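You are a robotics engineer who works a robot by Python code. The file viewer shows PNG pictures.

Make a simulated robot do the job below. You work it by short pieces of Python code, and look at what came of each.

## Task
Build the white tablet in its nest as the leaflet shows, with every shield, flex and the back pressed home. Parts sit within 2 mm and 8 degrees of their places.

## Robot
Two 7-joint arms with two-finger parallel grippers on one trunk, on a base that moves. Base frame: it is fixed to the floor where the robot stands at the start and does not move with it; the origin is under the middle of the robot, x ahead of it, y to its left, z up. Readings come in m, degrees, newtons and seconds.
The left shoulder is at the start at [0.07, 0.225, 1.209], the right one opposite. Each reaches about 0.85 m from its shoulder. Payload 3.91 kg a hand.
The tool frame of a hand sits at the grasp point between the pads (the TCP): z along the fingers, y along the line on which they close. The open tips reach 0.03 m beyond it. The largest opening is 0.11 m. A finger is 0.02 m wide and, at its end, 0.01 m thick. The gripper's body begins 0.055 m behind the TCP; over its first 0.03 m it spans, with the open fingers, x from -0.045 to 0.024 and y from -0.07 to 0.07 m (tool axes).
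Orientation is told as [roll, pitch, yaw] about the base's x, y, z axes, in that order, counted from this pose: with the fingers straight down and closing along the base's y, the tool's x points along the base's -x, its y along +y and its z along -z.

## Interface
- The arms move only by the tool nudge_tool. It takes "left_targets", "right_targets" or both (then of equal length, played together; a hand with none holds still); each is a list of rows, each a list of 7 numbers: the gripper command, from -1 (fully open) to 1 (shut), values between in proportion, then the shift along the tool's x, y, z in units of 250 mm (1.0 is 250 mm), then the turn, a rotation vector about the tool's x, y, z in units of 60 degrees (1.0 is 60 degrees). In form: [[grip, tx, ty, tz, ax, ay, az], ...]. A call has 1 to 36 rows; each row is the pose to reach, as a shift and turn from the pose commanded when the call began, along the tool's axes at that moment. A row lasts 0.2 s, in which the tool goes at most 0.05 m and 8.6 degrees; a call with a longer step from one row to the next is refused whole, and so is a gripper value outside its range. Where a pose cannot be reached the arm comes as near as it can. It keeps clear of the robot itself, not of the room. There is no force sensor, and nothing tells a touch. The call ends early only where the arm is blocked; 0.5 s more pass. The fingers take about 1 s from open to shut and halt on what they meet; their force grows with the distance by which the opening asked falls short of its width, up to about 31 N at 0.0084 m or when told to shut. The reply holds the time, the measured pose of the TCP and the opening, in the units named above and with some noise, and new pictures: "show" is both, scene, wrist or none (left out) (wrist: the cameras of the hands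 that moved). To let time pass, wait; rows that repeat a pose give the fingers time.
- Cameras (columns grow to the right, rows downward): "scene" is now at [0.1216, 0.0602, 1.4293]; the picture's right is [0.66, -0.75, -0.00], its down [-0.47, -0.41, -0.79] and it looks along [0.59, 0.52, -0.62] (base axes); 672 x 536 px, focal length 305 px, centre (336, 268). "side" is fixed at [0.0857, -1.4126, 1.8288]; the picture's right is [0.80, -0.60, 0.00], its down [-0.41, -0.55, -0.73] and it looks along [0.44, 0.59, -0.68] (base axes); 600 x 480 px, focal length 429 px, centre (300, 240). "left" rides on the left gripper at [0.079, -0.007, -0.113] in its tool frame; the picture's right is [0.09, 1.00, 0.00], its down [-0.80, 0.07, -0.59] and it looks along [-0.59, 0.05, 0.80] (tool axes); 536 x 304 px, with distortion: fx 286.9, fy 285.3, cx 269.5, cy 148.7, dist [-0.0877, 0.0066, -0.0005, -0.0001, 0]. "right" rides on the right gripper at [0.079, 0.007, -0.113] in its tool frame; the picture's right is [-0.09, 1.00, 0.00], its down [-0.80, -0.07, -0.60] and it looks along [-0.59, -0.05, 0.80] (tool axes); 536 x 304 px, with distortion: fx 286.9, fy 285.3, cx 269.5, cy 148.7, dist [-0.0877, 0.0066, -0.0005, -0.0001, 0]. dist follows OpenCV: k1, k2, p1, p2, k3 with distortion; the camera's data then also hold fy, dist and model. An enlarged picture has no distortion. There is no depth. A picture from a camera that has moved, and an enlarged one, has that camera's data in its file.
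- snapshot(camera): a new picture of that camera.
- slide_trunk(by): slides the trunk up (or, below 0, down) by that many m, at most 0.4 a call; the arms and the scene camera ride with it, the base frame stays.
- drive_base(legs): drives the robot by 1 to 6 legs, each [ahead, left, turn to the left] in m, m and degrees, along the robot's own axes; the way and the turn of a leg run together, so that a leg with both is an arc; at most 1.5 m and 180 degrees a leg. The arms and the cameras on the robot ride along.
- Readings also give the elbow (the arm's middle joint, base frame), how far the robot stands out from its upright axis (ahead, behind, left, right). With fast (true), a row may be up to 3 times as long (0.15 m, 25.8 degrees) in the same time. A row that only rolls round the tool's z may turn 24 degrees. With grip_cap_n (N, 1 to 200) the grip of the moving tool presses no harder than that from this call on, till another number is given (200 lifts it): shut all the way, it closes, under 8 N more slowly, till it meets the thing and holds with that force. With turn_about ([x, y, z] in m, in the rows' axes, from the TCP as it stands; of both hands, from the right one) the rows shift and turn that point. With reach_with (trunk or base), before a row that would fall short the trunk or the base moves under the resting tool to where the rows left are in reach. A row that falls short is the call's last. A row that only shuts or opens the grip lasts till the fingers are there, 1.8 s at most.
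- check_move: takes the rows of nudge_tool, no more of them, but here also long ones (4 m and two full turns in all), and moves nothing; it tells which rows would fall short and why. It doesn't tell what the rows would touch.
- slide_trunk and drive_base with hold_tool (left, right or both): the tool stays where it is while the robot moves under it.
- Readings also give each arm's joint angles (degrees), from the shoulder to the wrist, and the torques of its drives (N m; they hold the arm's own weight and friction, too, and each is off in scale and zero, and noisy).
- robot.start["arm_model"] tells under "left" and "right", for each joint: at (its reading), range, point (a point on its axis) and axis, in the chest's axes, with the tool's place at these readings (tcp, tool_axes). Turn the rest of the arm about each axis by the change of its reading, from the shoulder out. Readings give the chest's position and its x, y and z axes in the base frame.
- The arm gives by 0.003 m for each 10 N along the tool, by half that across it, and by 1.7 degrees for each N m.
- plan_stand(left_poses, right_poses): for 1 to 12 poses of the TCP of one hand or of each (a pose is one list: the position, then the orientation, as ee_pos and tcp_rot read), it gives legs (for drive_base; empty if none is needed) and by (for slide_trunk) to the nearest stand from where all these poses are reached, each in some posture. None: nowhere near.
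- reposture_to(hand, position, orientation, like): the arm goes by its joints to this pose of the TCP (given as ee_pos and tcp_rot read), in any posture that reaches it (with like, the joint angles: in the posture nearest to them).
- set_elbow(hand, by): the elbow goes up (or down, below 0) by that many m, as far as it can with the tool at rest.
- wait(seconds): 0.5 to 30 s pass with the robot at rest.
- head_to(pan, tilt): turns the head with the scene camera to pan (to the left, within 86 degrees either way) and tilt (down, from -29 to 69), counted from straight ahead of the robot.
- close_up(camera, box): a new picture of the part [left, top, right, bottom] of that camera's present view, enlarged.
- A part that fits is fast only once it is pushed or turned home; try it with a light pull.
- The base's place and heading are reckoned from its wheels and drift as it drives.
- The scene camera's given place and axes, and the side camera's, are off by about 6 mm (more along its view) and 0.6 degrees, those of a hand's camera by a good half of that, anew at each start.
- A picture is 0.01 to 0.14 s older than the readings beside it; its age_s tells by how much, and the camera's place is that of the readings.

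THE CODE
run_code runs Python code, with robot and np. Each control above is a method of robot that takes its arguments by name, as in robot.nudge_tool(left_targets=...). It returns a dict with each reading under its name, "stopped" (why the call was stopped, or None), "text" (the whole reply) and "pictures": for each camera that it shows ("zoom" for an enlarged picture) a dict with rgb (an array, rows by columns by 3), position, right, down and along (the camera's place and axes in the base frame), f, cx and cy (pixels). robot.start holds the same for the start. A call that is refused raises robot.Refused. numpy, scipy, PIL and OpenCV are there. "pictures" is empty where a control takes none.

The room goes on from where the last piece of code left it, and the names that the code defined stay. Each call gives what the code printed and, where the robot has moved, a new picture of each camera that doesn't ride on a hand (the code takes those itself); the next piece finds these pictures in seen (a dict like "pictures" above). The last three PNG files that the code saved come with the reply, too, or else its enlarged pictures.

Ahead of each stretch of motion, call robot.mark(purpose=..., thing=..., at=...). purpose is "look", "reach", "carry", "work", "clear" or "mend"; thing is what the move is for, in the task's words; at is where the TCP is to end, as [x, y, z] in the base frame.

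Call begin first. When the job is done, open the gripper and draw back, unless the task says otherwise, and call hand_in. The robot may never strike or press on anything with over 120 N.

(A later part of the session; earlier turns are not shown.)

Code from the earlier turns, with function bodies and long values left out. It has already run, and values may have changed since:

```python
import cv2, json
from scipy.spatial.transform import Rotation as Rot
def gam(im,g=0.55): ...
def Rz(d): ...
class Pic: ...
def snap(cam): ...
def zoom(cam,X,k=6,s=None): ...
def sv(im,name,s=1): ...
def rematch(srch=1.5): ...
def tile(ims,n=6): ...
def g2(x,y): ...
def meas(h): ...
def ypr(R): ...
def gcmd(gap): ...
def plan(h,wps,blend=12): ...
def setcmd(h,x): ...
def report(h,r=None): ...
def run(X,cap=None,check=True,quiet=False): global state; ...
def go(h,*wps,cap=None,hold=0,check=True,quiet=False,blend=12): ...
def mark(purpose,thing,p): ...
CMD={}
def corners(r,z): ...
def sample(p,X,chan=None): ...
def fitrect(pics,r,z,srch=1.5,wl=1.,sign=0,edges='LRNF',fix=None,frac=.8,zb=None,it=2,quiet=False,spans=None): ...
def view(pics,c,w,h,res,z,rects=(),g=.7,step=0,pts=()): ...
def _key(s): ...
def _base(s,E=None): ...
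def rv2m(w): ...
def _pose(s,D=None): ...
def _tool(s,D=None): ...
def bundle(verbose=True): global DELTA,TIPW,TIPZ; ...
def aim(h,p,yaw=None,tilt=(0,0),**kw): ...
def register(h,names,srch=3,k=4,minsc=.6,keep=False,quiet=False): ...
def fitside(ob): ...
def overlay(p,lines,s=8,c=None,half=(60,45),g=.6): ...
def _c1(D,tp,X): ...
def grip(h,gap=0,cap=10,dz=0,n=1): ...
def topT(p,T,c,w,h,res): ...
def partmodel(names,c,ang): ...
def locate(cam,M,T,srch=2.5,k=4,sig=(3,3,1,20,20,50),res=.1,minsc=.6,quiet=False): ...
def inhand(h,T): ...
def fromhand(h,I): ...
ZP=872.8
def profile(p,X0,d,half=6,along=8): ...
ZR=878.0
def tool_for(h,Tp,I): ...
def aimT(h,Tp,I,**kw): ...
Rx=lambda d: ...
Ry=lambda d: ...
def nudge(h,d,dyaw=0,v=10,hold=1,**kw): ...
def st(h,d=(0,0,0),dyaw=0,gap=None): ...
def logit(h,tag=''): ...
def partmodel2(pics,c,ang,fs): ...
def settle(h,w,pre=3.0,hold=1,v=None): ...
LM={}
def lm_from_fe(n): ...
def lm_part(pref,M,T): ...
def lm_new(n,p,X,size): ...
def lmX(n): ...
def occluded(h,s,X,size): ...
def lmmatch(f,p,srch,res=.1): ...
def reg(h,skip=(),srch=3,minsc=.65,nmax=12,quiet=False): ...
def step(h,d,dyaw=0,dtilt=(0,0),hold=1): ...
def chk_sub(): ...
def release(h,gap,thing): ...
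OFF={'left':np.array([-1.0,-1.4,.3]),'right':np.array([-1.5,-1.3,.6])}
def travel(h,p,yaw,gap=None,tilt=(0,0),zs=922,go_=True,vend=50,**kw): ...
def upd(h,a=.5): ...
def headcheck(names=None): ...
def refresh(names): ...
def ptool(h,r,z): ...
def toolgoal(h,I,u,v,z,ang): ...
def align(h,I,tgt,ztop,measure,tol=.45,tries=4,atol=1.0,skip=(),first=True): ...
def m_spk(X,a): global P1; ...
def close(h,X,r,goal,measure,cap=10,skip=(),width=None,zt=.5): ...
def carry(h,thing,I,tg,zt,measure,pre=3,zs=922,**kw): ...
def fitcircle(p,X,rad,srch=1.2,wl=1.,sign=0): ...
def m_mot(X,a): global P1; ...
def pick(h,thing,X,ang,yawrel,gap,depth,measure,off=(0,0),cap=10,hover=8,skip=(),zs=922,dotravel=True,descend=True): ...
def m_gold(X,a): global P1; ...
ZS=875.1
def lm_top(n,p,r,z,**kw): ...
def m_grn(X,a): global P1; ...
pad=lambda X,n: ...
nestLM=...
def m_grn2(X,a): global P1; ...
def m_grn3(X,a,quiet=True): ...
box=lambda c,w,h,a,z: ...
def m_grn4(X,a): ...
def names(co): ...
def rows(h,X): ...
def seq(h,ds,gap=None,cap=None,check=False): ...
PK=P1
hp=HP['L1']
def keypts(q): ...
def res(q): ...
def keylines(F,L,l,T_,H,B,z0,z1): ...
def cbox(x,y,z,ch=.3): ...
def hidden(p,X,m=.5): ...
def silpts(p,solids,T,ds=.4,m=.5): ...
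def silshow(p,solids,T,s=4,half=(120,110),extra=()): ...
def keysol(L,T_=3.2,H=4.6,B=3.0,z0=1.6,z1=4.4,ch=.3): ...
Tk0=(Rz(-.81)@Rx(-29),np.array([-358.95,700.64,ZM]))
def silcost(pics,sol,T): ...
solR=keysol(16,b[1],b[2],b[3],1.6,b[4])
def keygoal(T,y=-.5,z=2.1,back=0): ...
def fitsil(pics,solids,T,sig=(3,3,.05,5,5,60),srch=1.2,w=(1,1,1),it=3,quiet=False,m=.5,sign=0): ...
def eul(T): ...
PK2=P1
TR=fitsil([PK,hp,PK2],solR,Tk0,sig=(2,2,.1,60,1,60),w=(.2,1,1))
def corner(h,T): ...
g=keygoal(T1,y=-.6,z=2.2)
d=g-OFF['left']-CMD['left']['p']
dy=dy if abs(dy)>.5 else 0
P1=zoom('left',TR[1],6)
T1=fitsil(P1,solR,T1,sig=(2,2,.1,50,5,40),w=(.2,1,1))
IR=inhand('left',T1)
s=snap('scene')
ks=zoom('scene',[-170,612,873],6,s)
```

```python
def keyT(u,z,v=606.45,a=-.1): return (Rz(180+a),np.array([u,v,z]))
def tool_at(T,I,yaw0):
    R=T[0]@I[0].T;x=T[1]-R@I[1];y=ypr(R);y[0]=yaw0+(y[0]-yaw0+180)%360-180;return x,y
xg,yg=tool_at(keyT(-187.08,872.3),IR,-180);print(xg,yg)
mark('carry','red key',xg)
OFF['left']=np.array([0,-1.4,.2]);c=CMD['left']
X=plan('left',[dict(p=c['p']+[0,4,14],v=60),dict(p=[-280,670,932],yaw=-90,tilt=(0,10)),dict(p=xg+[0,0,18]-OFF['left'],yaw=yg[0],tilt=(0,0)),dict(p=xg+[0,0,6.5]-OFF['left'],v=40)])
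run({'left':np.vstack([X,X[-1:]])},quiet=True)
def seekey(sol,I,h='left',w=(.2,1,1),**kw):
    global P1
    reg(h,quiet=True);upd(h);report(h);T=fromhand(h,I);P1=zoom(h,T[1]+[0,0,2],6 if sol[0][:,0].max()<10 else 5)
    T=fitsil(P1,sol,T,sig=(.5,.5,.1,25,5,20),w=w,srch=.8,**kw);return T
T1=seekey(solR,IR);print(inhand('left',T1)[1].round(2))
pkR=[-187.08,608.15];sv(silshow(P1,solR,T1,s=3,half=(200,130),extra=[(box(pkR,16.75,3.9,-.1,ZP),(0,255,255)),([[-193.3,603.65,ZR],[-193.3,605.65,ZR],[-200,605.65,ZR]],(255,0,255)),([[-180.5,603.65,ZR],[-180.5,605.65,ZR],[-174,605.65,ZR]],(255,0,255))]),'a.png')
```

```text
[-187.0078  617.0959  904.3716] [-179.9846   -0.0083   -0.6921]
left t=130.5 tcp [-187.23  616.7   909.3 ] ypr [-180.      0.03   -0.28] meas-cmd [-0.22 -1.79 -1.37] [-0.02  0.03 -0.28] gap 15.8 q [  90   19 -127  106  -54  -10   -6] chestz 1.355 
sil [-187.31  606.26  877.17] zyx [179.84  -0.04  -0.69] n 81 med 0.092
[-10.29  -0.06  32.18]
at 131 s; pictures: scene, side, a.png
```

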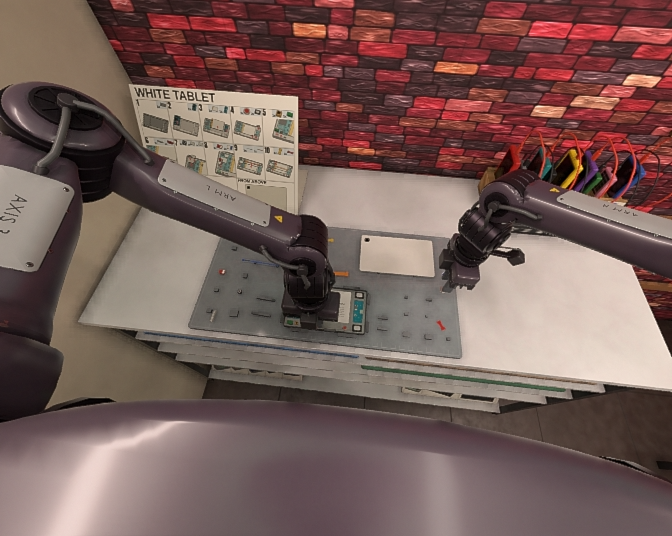

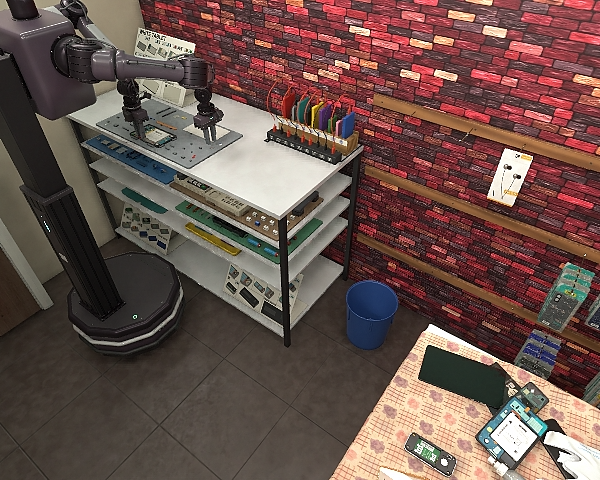

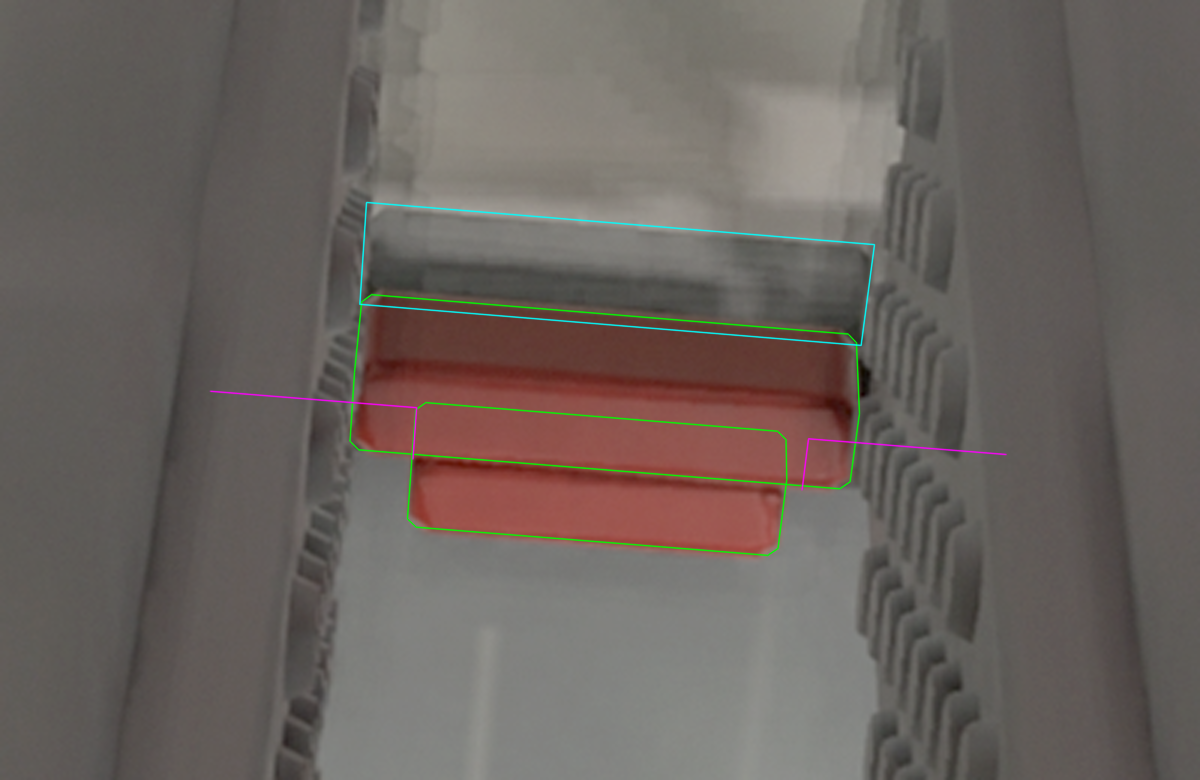

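```python
IR=inhand('left',T1)
step('left',[.25,.2,-1.6])
T1=seekey(solR,IR);print(inhand('left',T1)[1].round(2))
exR=[(box(pkR,16.75,3.9,-.1,ZP),(0,255,255)),([[-193.3,603.65,ZR],[-193.3,605.65,ZR],[-200,605.65,ZR]],(255,0,255)),([[-180.5,603.65,ZR],[-180.5,605.65,ZR],[-174,605.65,ZR]],(255,0,255))]
sv(silshow(P1,solR,T1,s=3,half=(200,130),extra=exR),'a.png')
```

```text
left t=131.1 tcp [-186.55  616.55  908.2 ] ypr [-180.01    0.02   -0.28] meas-cmd [ 0.21 -2.15 -0.87] [-0.02  0.02 -0.28] gap 15.8 q [  90   19 -127  106  -54  -10   -6] chestz 1.355 
sil [-186.6   606.14  876.08] zyx [179.76  -0.03  -0.89] n 81 med 0.088
[-10.25  -0.04  32.17]
at 131 s; pictures: scene, side, a.png
```

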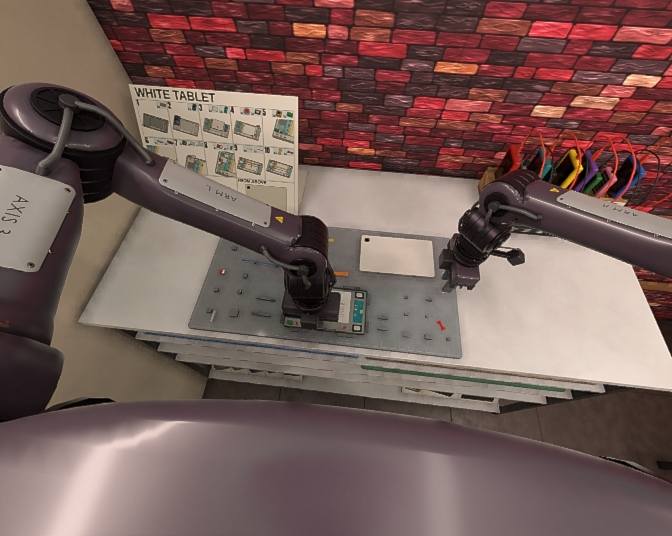

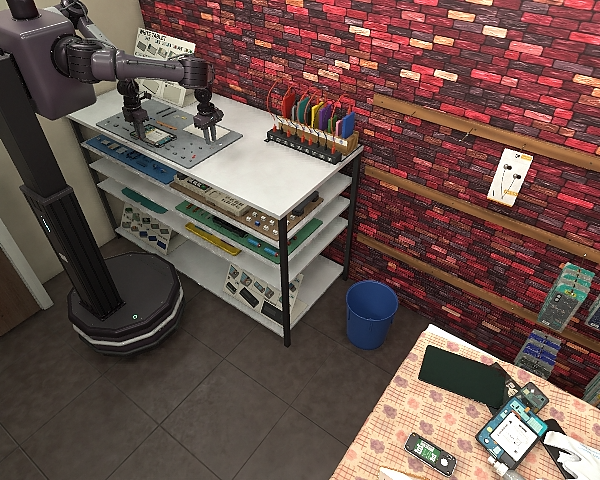

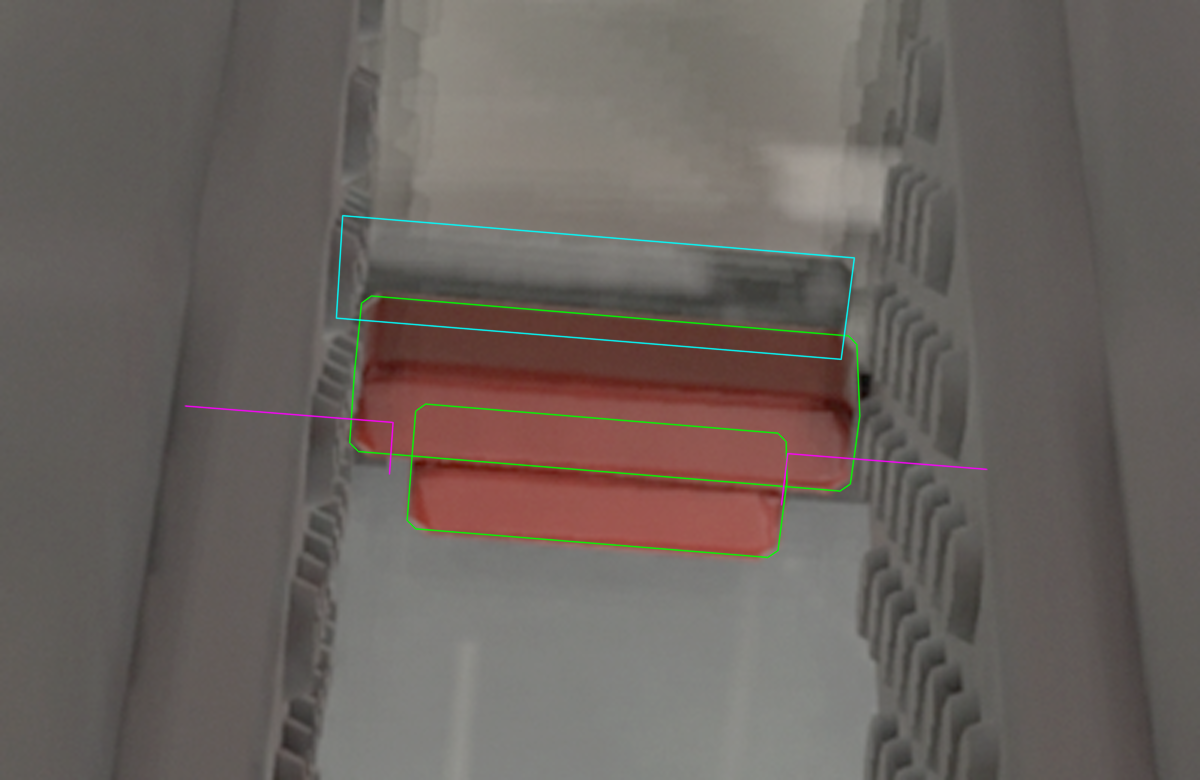

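```python
seq('left',[[-.25,.1,-1.5],[-.25,.1,-3.2],[-.25,.1,-3.2]])
T1=seekey(solR,IR);print(inhand('left',T1)[1].round(2))
sv(silshow(P1,solR,T1,s=3,half=(200,130),extra=exR),'a.png')
```

```text
left t=131.8 tcp [-187.1   617.36  905.13] ypr [-179.98   -0.04   -0.31] meas-cmd [-0.09 -1.44 -0.74] [ 0.01 -0.04 -0.31] gap 15.8 q [  89   19 -127  105  -54  -10   -6] chestz 1.355 
sil [-187.09  606.86  873.01] zyx [179.89   0.02  -0.83] n 81 med 0.032
[-10.33  -0.02  32.18]
at 132 s; pictures: scene, side, a.png
```

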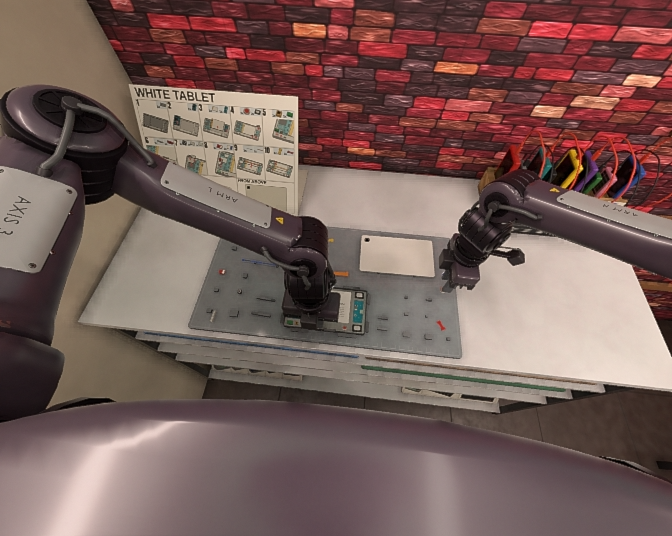

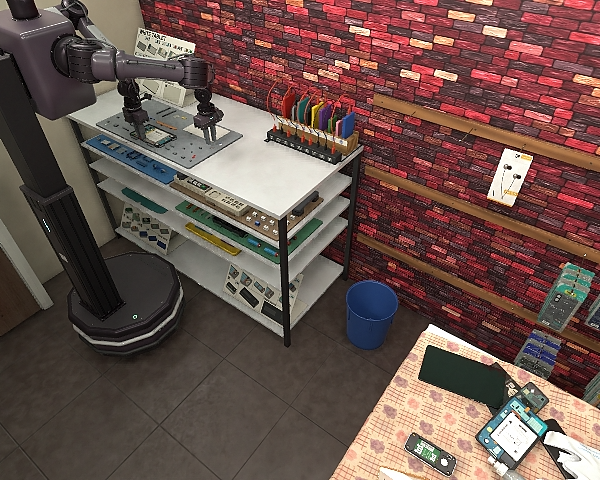

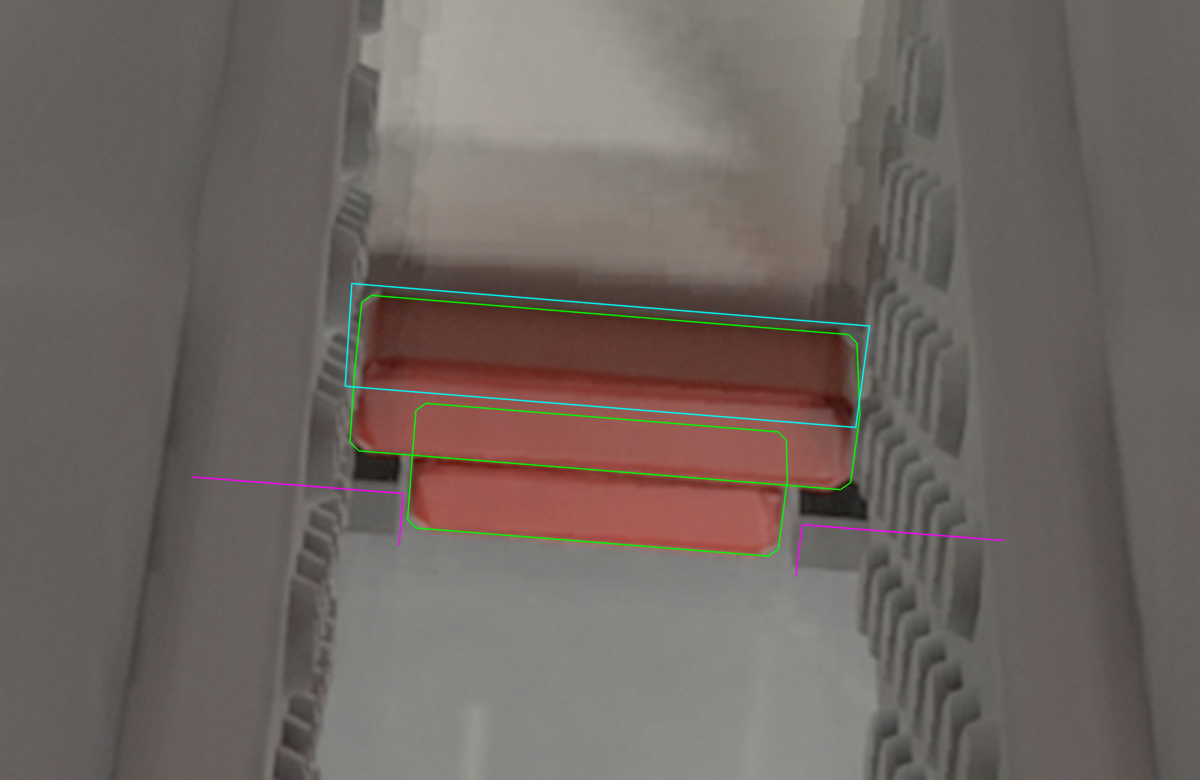

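```python
step('left',[0,0,-1.15])
T1=seekey(solR,IR);print(inhand('left',T1)[1].round(2))
sv(silshow(P1,solR,T1,s=3,half=(200,130),extra=exR),'a.png')
```

```text
left t=132.5 tcp [-187.29  617.31  904.31] ypr [-179.96    0.05   -0.4 ] meas-cmd [-0.28 -1.49 -0.41] [ 0.02  0.05 -0.4 ] gap 15.8 q [  89   19 -127  105  -54  -10   -7] chestz 1.355 
sil [-187.35  606.63  872.19] zyx [179.9   -0.07  -0.4 ] n 73 med 0.076
[-10.46  -0.04  32.2 ]
at 133 s; pictures: scene, side, a.png
```

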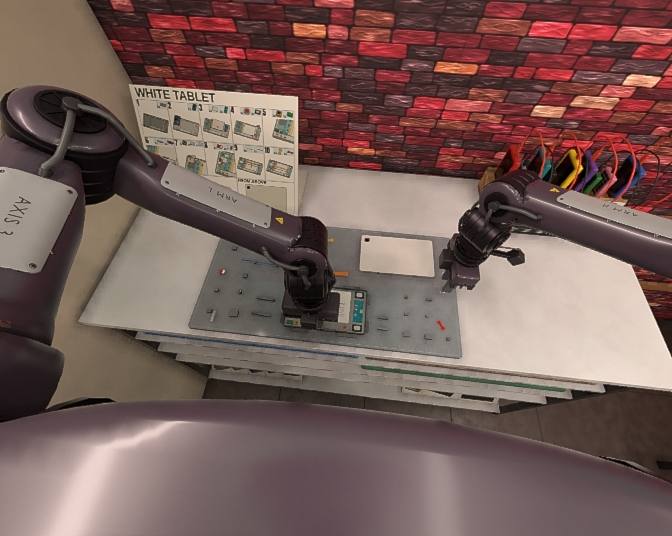

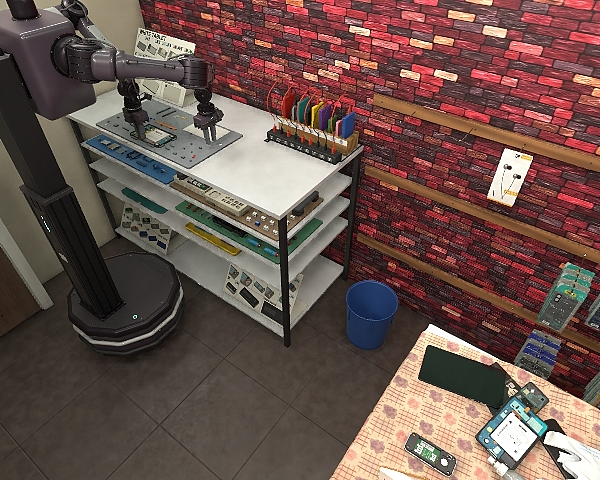

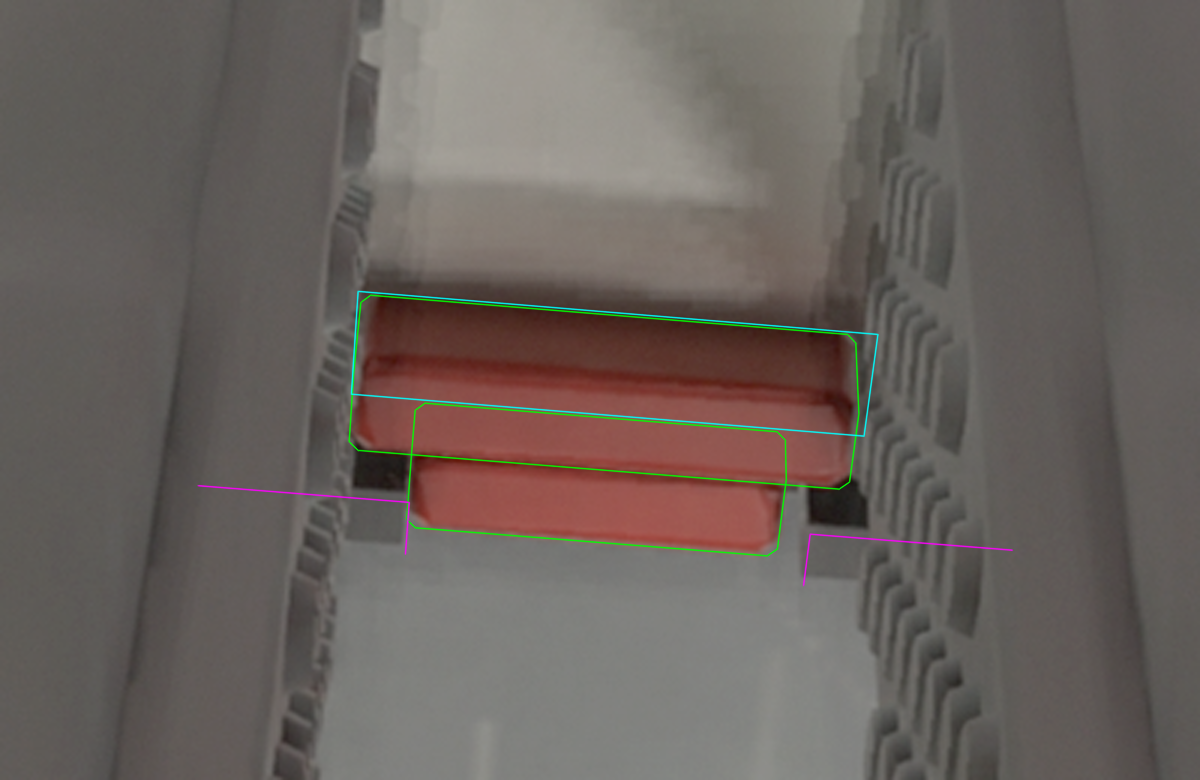

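```python
release('left',19.5,'red key')
reg('left',quiet=True);report('left');P1=zoom('left',[-187,607,874],6)
T1=fitsil(P1,solR,keyT(-187.1,871.3),sig=(.5,.5,.3,60,20,20),w=(.2,1,1),srch=1.0)
sv(silshow(P1,solR,keyT(-187.1,871.3),s=3,half=(200,130),extra=exR),'a.png')
```

```text
left t=133.4 tcp [-187.41  617.34  905.42] ypr [-180.      0.12   -0.17] meas-cmd [-0.4  -1.46  0.7 ] [-0.02  0.12 -0.17] gap 19.3 q [  89   19 -127  105  -54  -10   -6] chestz 1.355 
sil [-187.71  605.78  871.31] zyx [-179.7     0.12    0.78] n 112 med 0.042
at 134 s; pictures: scene, side, a.png
```

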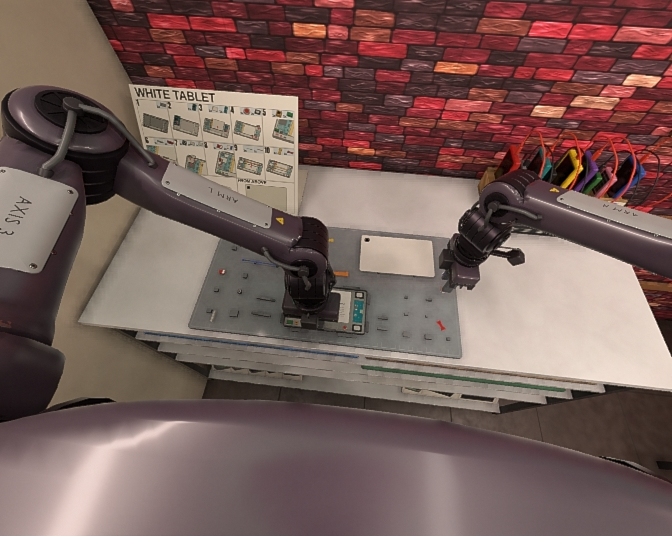

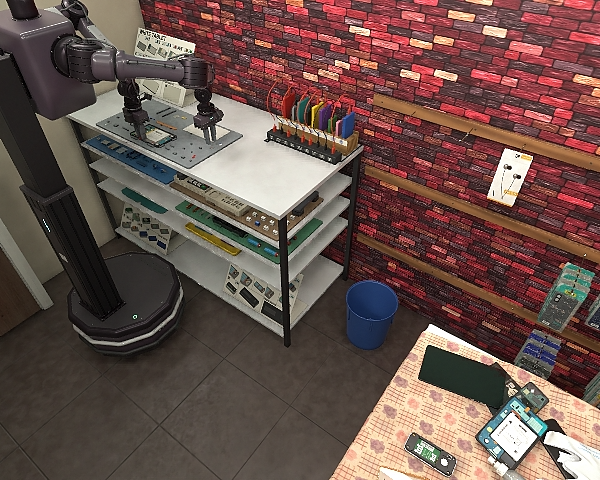

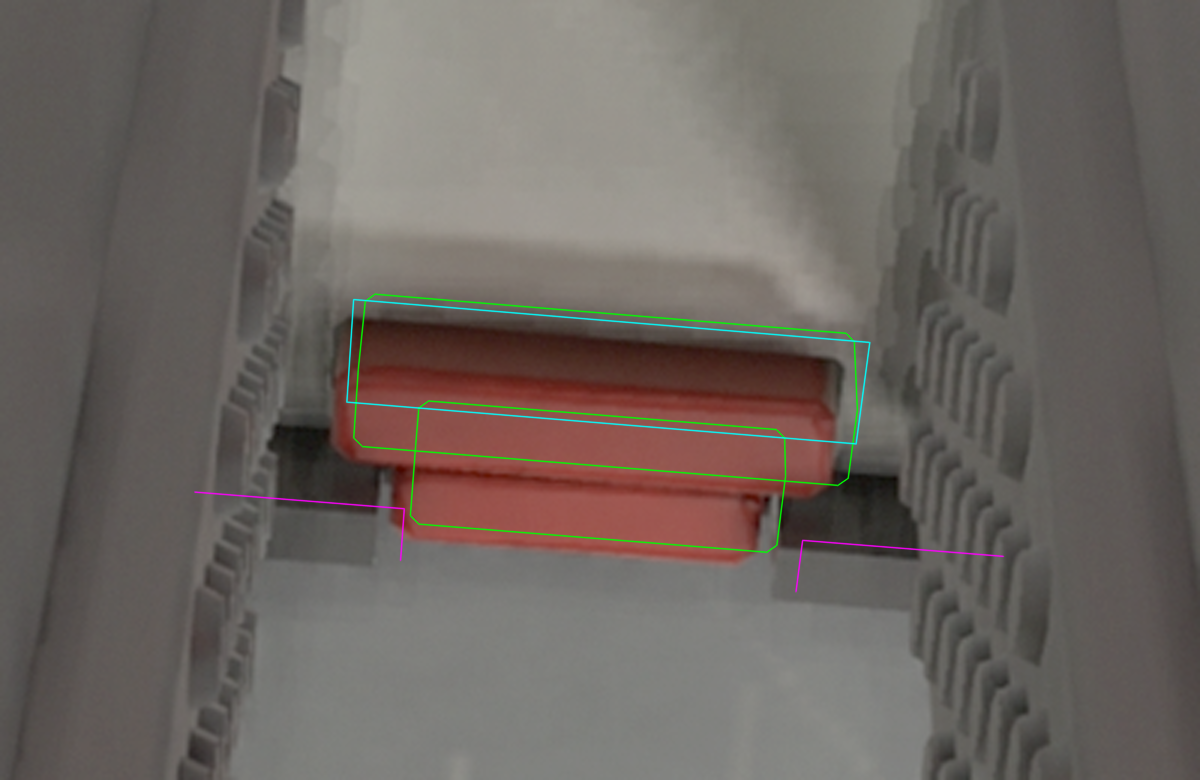

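```python
solW=keysol(28)
s=snap('scene');pw=zoom('scene',[-430,612,870],6,s)
TW=fitsil(pw,solW,(Rz(89.5)@Rx(-29.3),np.array([-425.5,611.5,868.22])),sig=(2,2,.02,1,1,40),w=(1,.5,.5),srch=1.5)
sv(silshow(pw,solW,TW,s=10,half=(50,45)),'a.png')
print(fitrect(pw,[-440,622.5,10,10,0],ZS,2.5,edges='RN',fix=[2,3,4],frac=.6,sign=1))
print(keygoal(TW))
reg('left')
```

```text
sil [-425.88  611.62  868.22] zyx [ 89.42   0.   -29.29] n 151 med 0.111
rect [-439.17  623.83   10.     10.      0.  ] res {'N': (10, 0.08), 'R': (10, 0.08)}
[-439.1742  623.8311   10.       10.        0.    ]
[-432.5114  611.6882  901.1922]
reg [ 0.63 -0.05 -1.14  0.14  0.64  3.17] sd [0.06 0.07 0.09] {'batf2': 0.25, 'mconn4': 0.14, 'goldin': 0.13, 'grn': 0.43, 'mslots': 0.06, 'batf3': 0.25, 'mot': 0.34, 'tick1': 0.95, 'tk-110': 0.38, 'spk2': 0.03, 'subf1': 0.08, 'subf0': 0.08}
at 134 s; pictures: a.png
```

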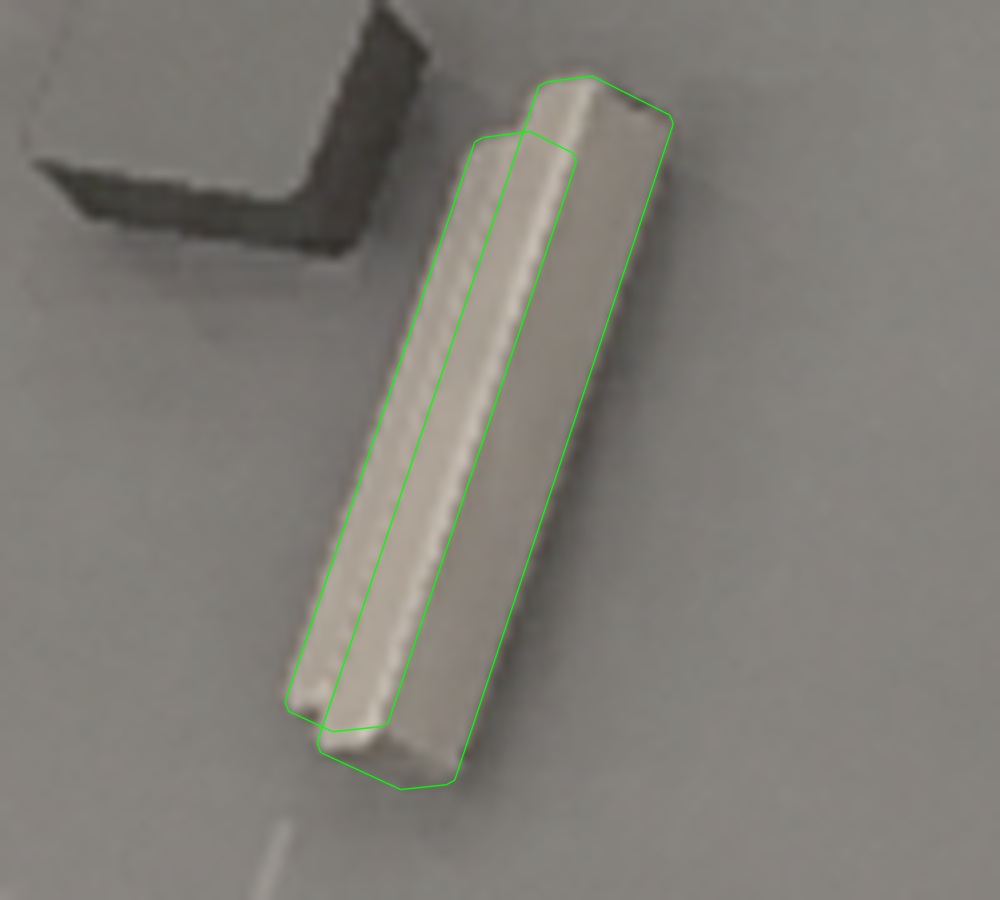

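```python
aW=eul(TW)[0]-360
mark('reach','white rocker',keygoal(TW))
OFF['left']=np.array([-.3,-1.4,-.2]);c=CMD['left']
X=plan('left',[dict(p=c['p']+[0,0,14],v=70),dict(p=[-320,615,932],yaw=-225,tilt=(0,10),gap=34),dict(p=keygoal(TW,back=22)-OFF['left'],yaw=aW,tilt=(0,29.3)),dict(p=keygoal(TW,back=7)-OFF['left'],v=50)])
run({'left':np.vstack([X,X[-1:]])},quiet=True)
headcheck(nestLM)
reg('left');report('left')
P1=zoom('left',TW[1],5);T1=fitsil(P1,solW,TW,sig=(2,2,.05,1,2,20),w=(1,.5,.5));print('corner',corner('left',T1))
sv(silshow(P1,solW,T1,s=2,half=(260,140)),'a.png');sv(gam(snap('left').rgb),'b.png',2)
```

```text
{'nconn': (0.99, (-0.1, 0.8)), 'batf0': (0.97, (0.2, 0.7)), 'batf1': (0.98, (0.1, 0.6)), 'batf2': (0.91, (0.0, 0.7)), 'batf3': (0.92, (-0.0, 0.6)), 'batf4': (0.97, (0.2, 0.8)), 'mchipS': (0.96, (0.1, 0.7)), 'mconn1': (0.93, (0.1, 0.6)), 'mconn2': (0.85, (0.1, 0.7)), 'mconn4': (0.72, (-0.0, 0.7)), 'mslots': (0.89, (0.0, 0.7)), 'mchipL': (0.96, (0.1, 0.7)), 'subf0': (0.91, (0.1, 0.4)), 'subf1': (0.85, (-0.0, 0.3)), 'subf2': (0.94, (0.1, 0.3)), 'subf3': (0.8, (0.0, 0.3)), 'spk1': (0.98, (0.2, 0.3)), 'spk2': (0.94, (-0.1, 0.3)), 'mot': (0.74, (-0.1, 0.5)), 'blkA': (0.96, (0.0, 0.0)), 'blkB': (0.98, (0.0, -0.0)), 'goldin': (0.85, (0.0, 0.7)), 'grn': (0.92, (-0.2, 0.7))}
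reg [ 0.4   0.68  0.72  0.21  0.01 -0.19] sd [0.11 0.12 0.25] {'camring': 0.01, 'rcard': 0.01}
left t=137.8 tcp [-435.26  611.71  907.86] ypr [-270.6    -0.02   29.2 ] meas-cmd [ 0.38 -1.41  0.36] [-0.03 -0.02 -0.1 ] gap 34.6 q [  80   77 -122  100  -39   19 -160] chestz 1.362 
sil [-425.66  611.66  868.23] zyx [ 89.3   0.  -29.3] n 176 med 0.119
corner [-0.0679 -1.1238  9.3764]
at 138 s; pictures: scene, side, a.png, b.png
```

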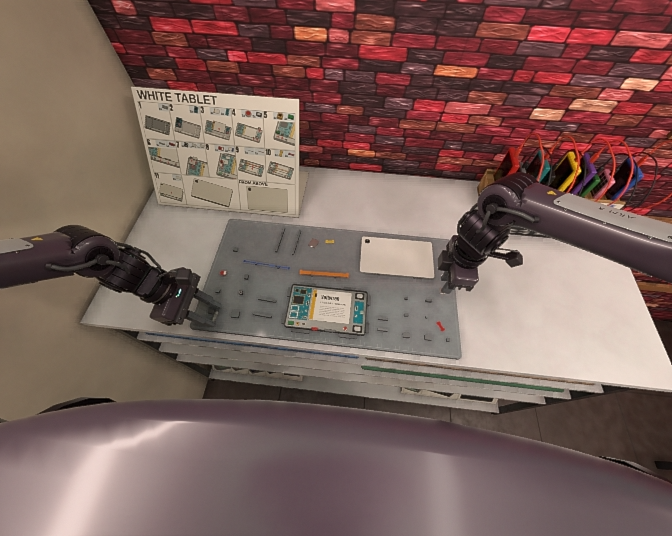

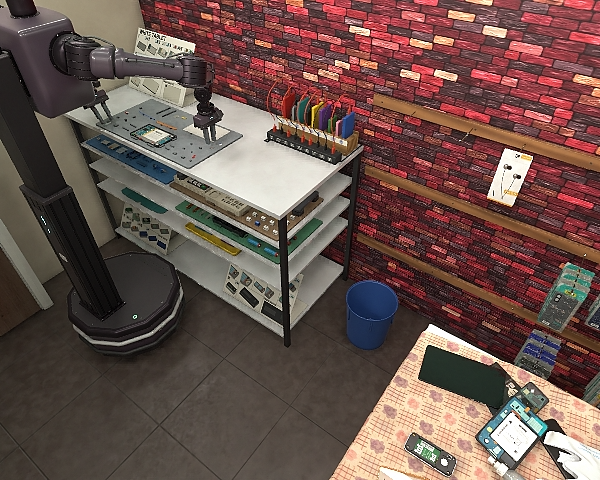

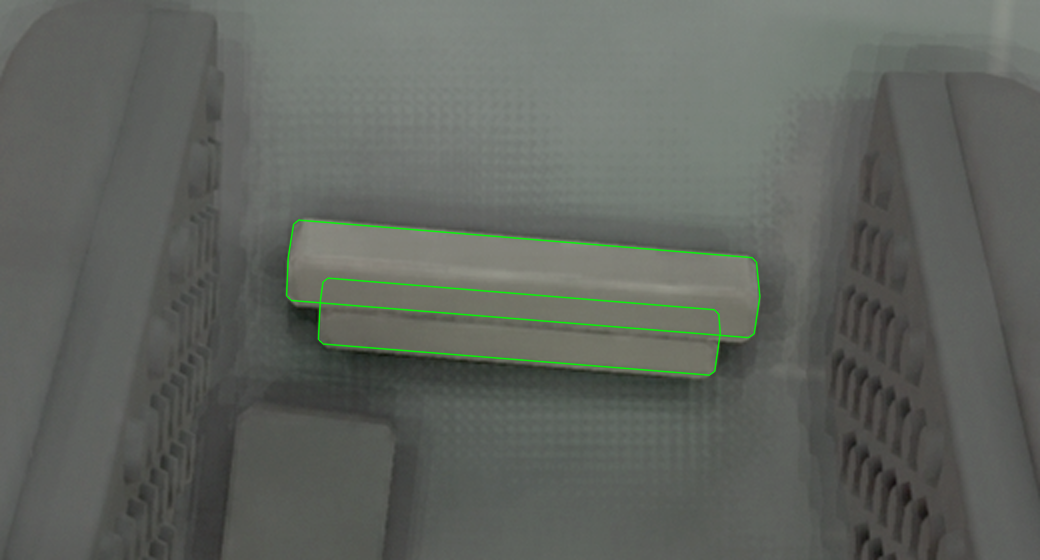

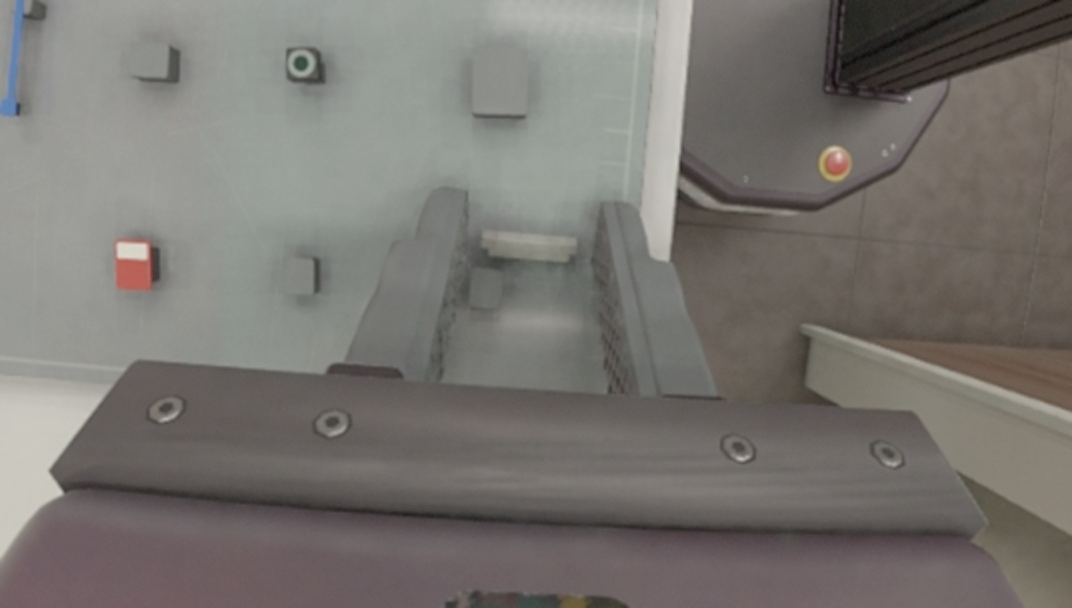

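```python
refresh(nestLM)
upd('left',.6);g=keygoal(T1,y=-.1,z=2.45);d=g-OFF['left']-CMD['left']['p'];print(d,OFF['left'])
seq('left',[d*.5,d,d])
reg('left',quiet=True);report('left')
P1=zoom('left',TW[1],5);T1=fitsil(P1,solW,TW,sig=(2,2,.05,1,2,20),w=(1,.5,.5));cn=corner('left',T1);print('corner',cn)
sv(silshow(P1,solW,T1,s=2,half=(260,140)),'a.png')
```

```text
[ 2.7163  0.033  -6.3267] [ 0.105  -1.4088  0.1371]
left t=138.7 tcp [-433.45  611.6   900.92] ypr [-270.59   -0.1    29.16] meas-cmd [-0.53 -1.56 -0.25] [-0.01 -0.1  -0.14] gap 34.6 q [  78   76 -122   99  -37   18 -159] chestz 1.362 
sil [-425.75  611.66  868.23] zyx [ 89.29   0.   -29.3 ] n 175 med 0.111
corner [-0.1959  0.646   2.4044]
at 139 s; pictures: scene, side, a.png
```

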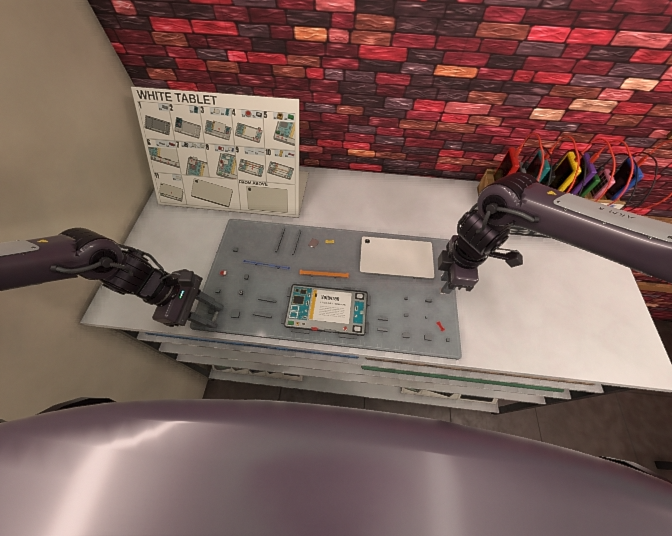

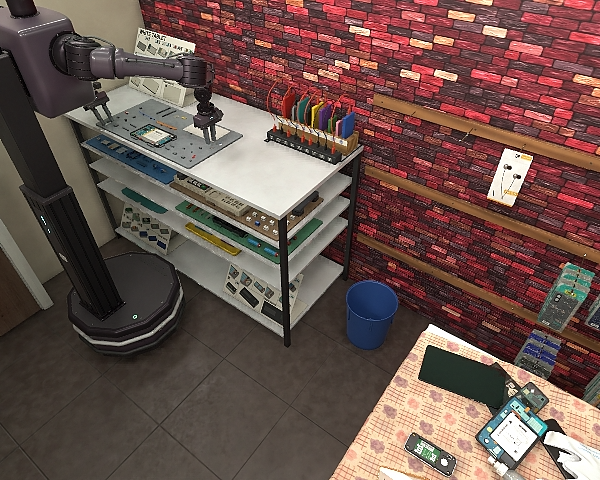

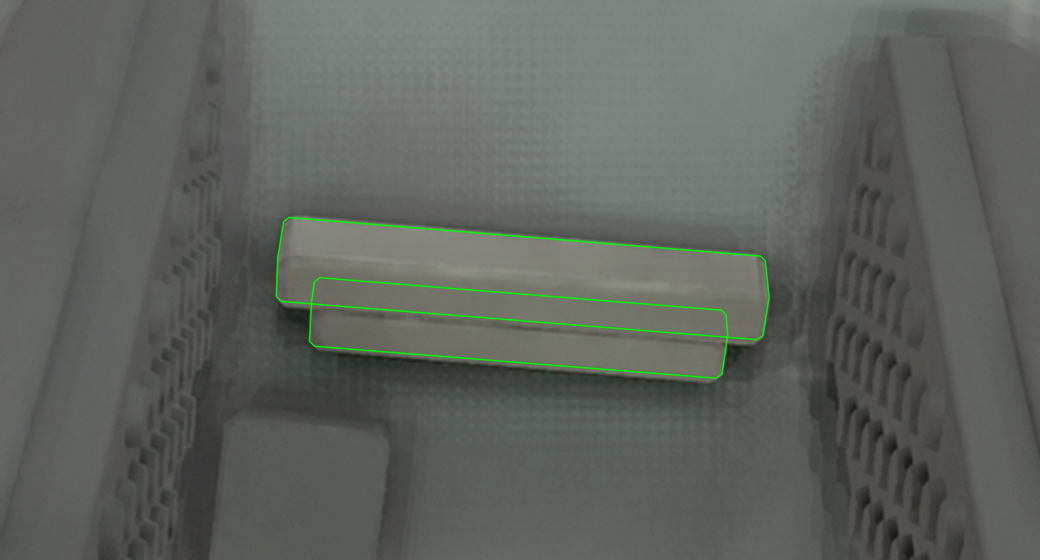

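```python
grip('left',0,8)
reg('left',quiet=True);report('left')
P1=zoom('left',TW[1],5);T1=fitsil(P1,solW,T1,sig=(2,2,.1,5,30,40),w=(1,.5,.5));print('corner',corner('left',T1))
IW=inhand('left',T1);print(IW[1].round(2),eul(IW))
sv(silshow(P1,solW,T1,s=2,half=(260,140)),'a.png')
s=snap('scene');ks=zoom('scene',[-170,612,873],6,s)
uc,hw=-151,17
print('pocket u',profile(ks,(uc,609.2,ZP),(1,0,0),hw,.4));print('notch u',profile(ks,(uc,605.6,877.6),(1,0,0),hw,.4))
for du in(-10,10): print('back v',profile(ks,(uc+du,610.5,ZP),(0,1,0),1.5,2))
for uc in(-210,-172,-128): print('rim',uc,profile(ks,(uc,605.5,877.6),(0,1,0),2.5,4))
print('bat',profile(ks,(-150,628,875.1),(0,1,0),2.5,8))
fitsil(ks,solR,keyT(-187.1,871.3,607.1),sig=(.5,.5,.05,5,5,20),w=(.2,1,1),srch=1.0)
sv(view(ks,(-165,610),80,24,.06,872.8,step=5),'b.png')
```

```text
left t=139.9 tcp [-434.03  611.59  901.23] ypr [-270.51   -0.27   29.35] meas-cmd [-1.11 -1.57  0.06] [ 0.07 -0.27  0.05] gap 27.4 q [  79   76 -122   99  -38   19 -159] chestz 1.362 
left t=139.9 tcp [-433.63  611.54  901.19] ypr [-270.49   -0.28   29.36] meas-cmd [-0.71 -1.61  0.02] [ 0.08 -0.28  0.06] gap 27.4 q [  79   76 -122   99  -38   19 -159] chestz 1.362 
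sil [-425.85  611.39  868.26] zyx [ 89.21   0.01 -29.24] n 137 med 0.098
corner [-0.0656  0.4944  2.6203]
[-9.36 -0.07 32.52] [ -89.7443    0.131  -179.8771]
pocket u [(-165.45, -21.7), (-164.65, 1.7), (-143.55, -2.0), (-136.8, 18.1)]
notch u [(-164.15, 1.8), (-163.75, 8.8), (-163.2, 15.6), (-162.8, 5.7), (-159.7, 2.1), (-144.25, -2.0), (-138.75, -12.5), (-138.5, -11.9), (-136.35, 1.5)]
back v [(609.9, -12.2), (610.7, 30.5)]
back v [(609.85, -12.2), (610.6, 31.0)]
rim -210 [(604.55, 19.9), (606.55, 33.0)]
rim -172 [(604.4, 13.9), (606.4, 33.8), (607.4, -1.8)]
rim -128 [(604.2, 18.0), (606.2, 28.6)]
bat [(627.0, -17.5), (627.85, 42.4), (628.85, -1.9)]
sil [-187.19  607.43  871.3 ] zyx [-179.96   -0.01   -0.02] n 91 med 0.114
at 140 s; pictures: scene, side, a.png, b.png
```

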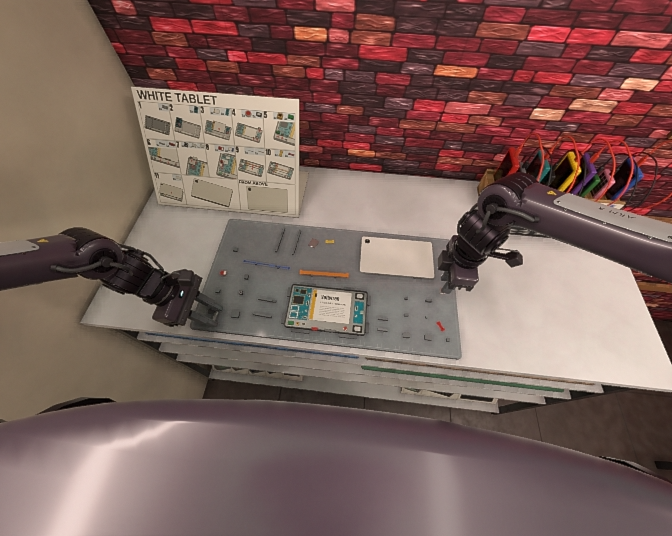

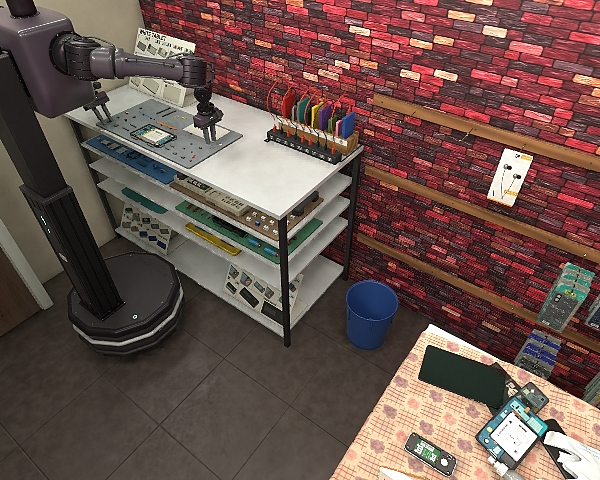

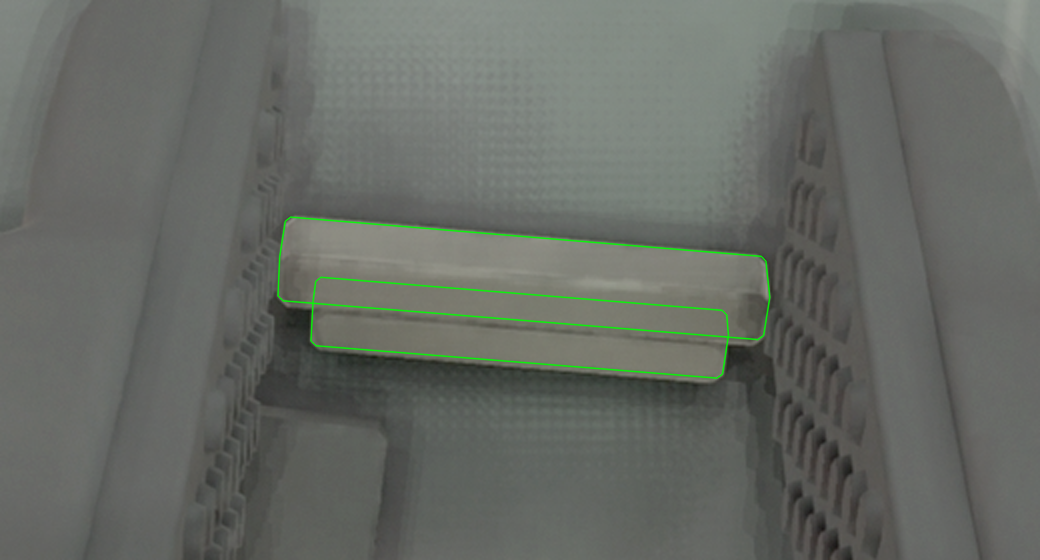

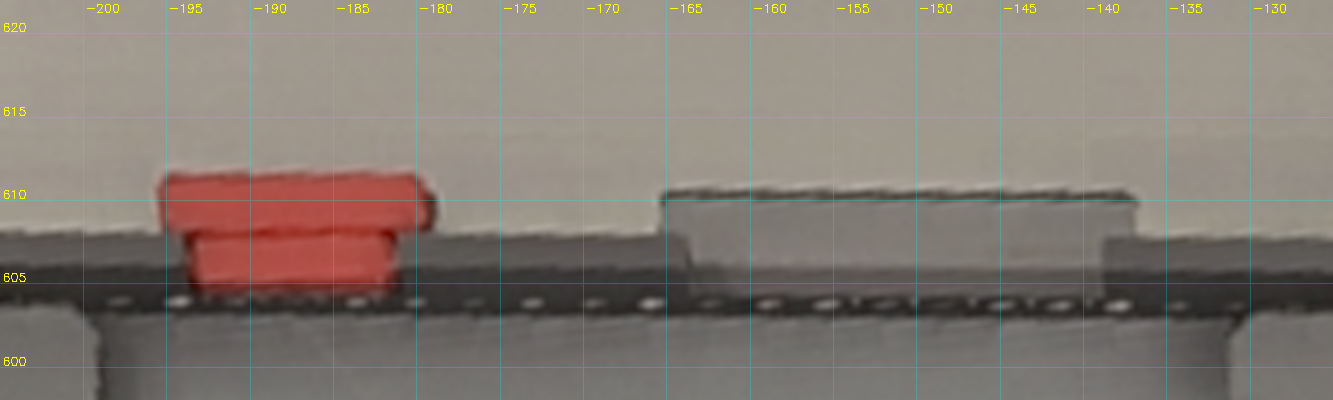

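```python
lm_new('redkey',ks,[-187.2,608.0,876.0],(18,8));nestLM.append('redkey')
xg,yg=tool_at(keyT(-151.1,872.3,607.2,-.25),IW,-180);print(xg,yg)
mark('carry','white rocker',xg)
OFF['left']=np.array([-.15,-1.65,-.6]);c=CMD['left']
X=plan('left',[dict(p=c['p']+[-4,0,14],v=60),dict(p=[-310,616,932],yaw=-228,tilt=(0,12)),dict(p=xg+[0,0,18]-OFF['left'],yaw=yg[0],tilt=(0,0)),dict(p=xg+[0,0,5.3]-OFF['left'],v=40)])
run({'left':np.vstack([X,X[-1:]])},quiet=True)
T1=seekey(solW,IW,w=(1,.5,.5));print(inhand('left',T1)[1].round(2),corner('left',T1))
exW=[(box([-151.12,608.7],28.7,3.9,-.25,ZP),(0,255,255)),([[-163.4,604.35,877.6],[-163.4,606.35,877.6],[-170,606.38,877.6]],(255,0,255)),([[-138.7,604.25,877.6],[-138.7,606.25,877.6],[-132,606.22,877.6]],(255,0,255))]
sv(silshow(P1,solW,T1,s=2,half=(260,140),extra=exW),'a.png')
```

```text
[-151.1062  616.4914  904.8412] [-179.9943   -0.1315    0.1223]
left t=144.2 tcp [-150.68  616.14  911.13] ypr [-180.22    0.16   -0.33] meas-cmd [ 0.28 -2.    0.39] [-0.23  0.16 -0.33] gap 27.4 q [  72   20 -105   99  -72  -20  -12] chestz 1.358 
sil [-150.84  606.3   878.68] zyx [178.84  -0.28   0.31] n 103 med 0.116
[-9.66 -0.03 32.5 ] [-0.0245  0.1881  2.6011]
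at 144 s; pictures: scene, side, a.png
```

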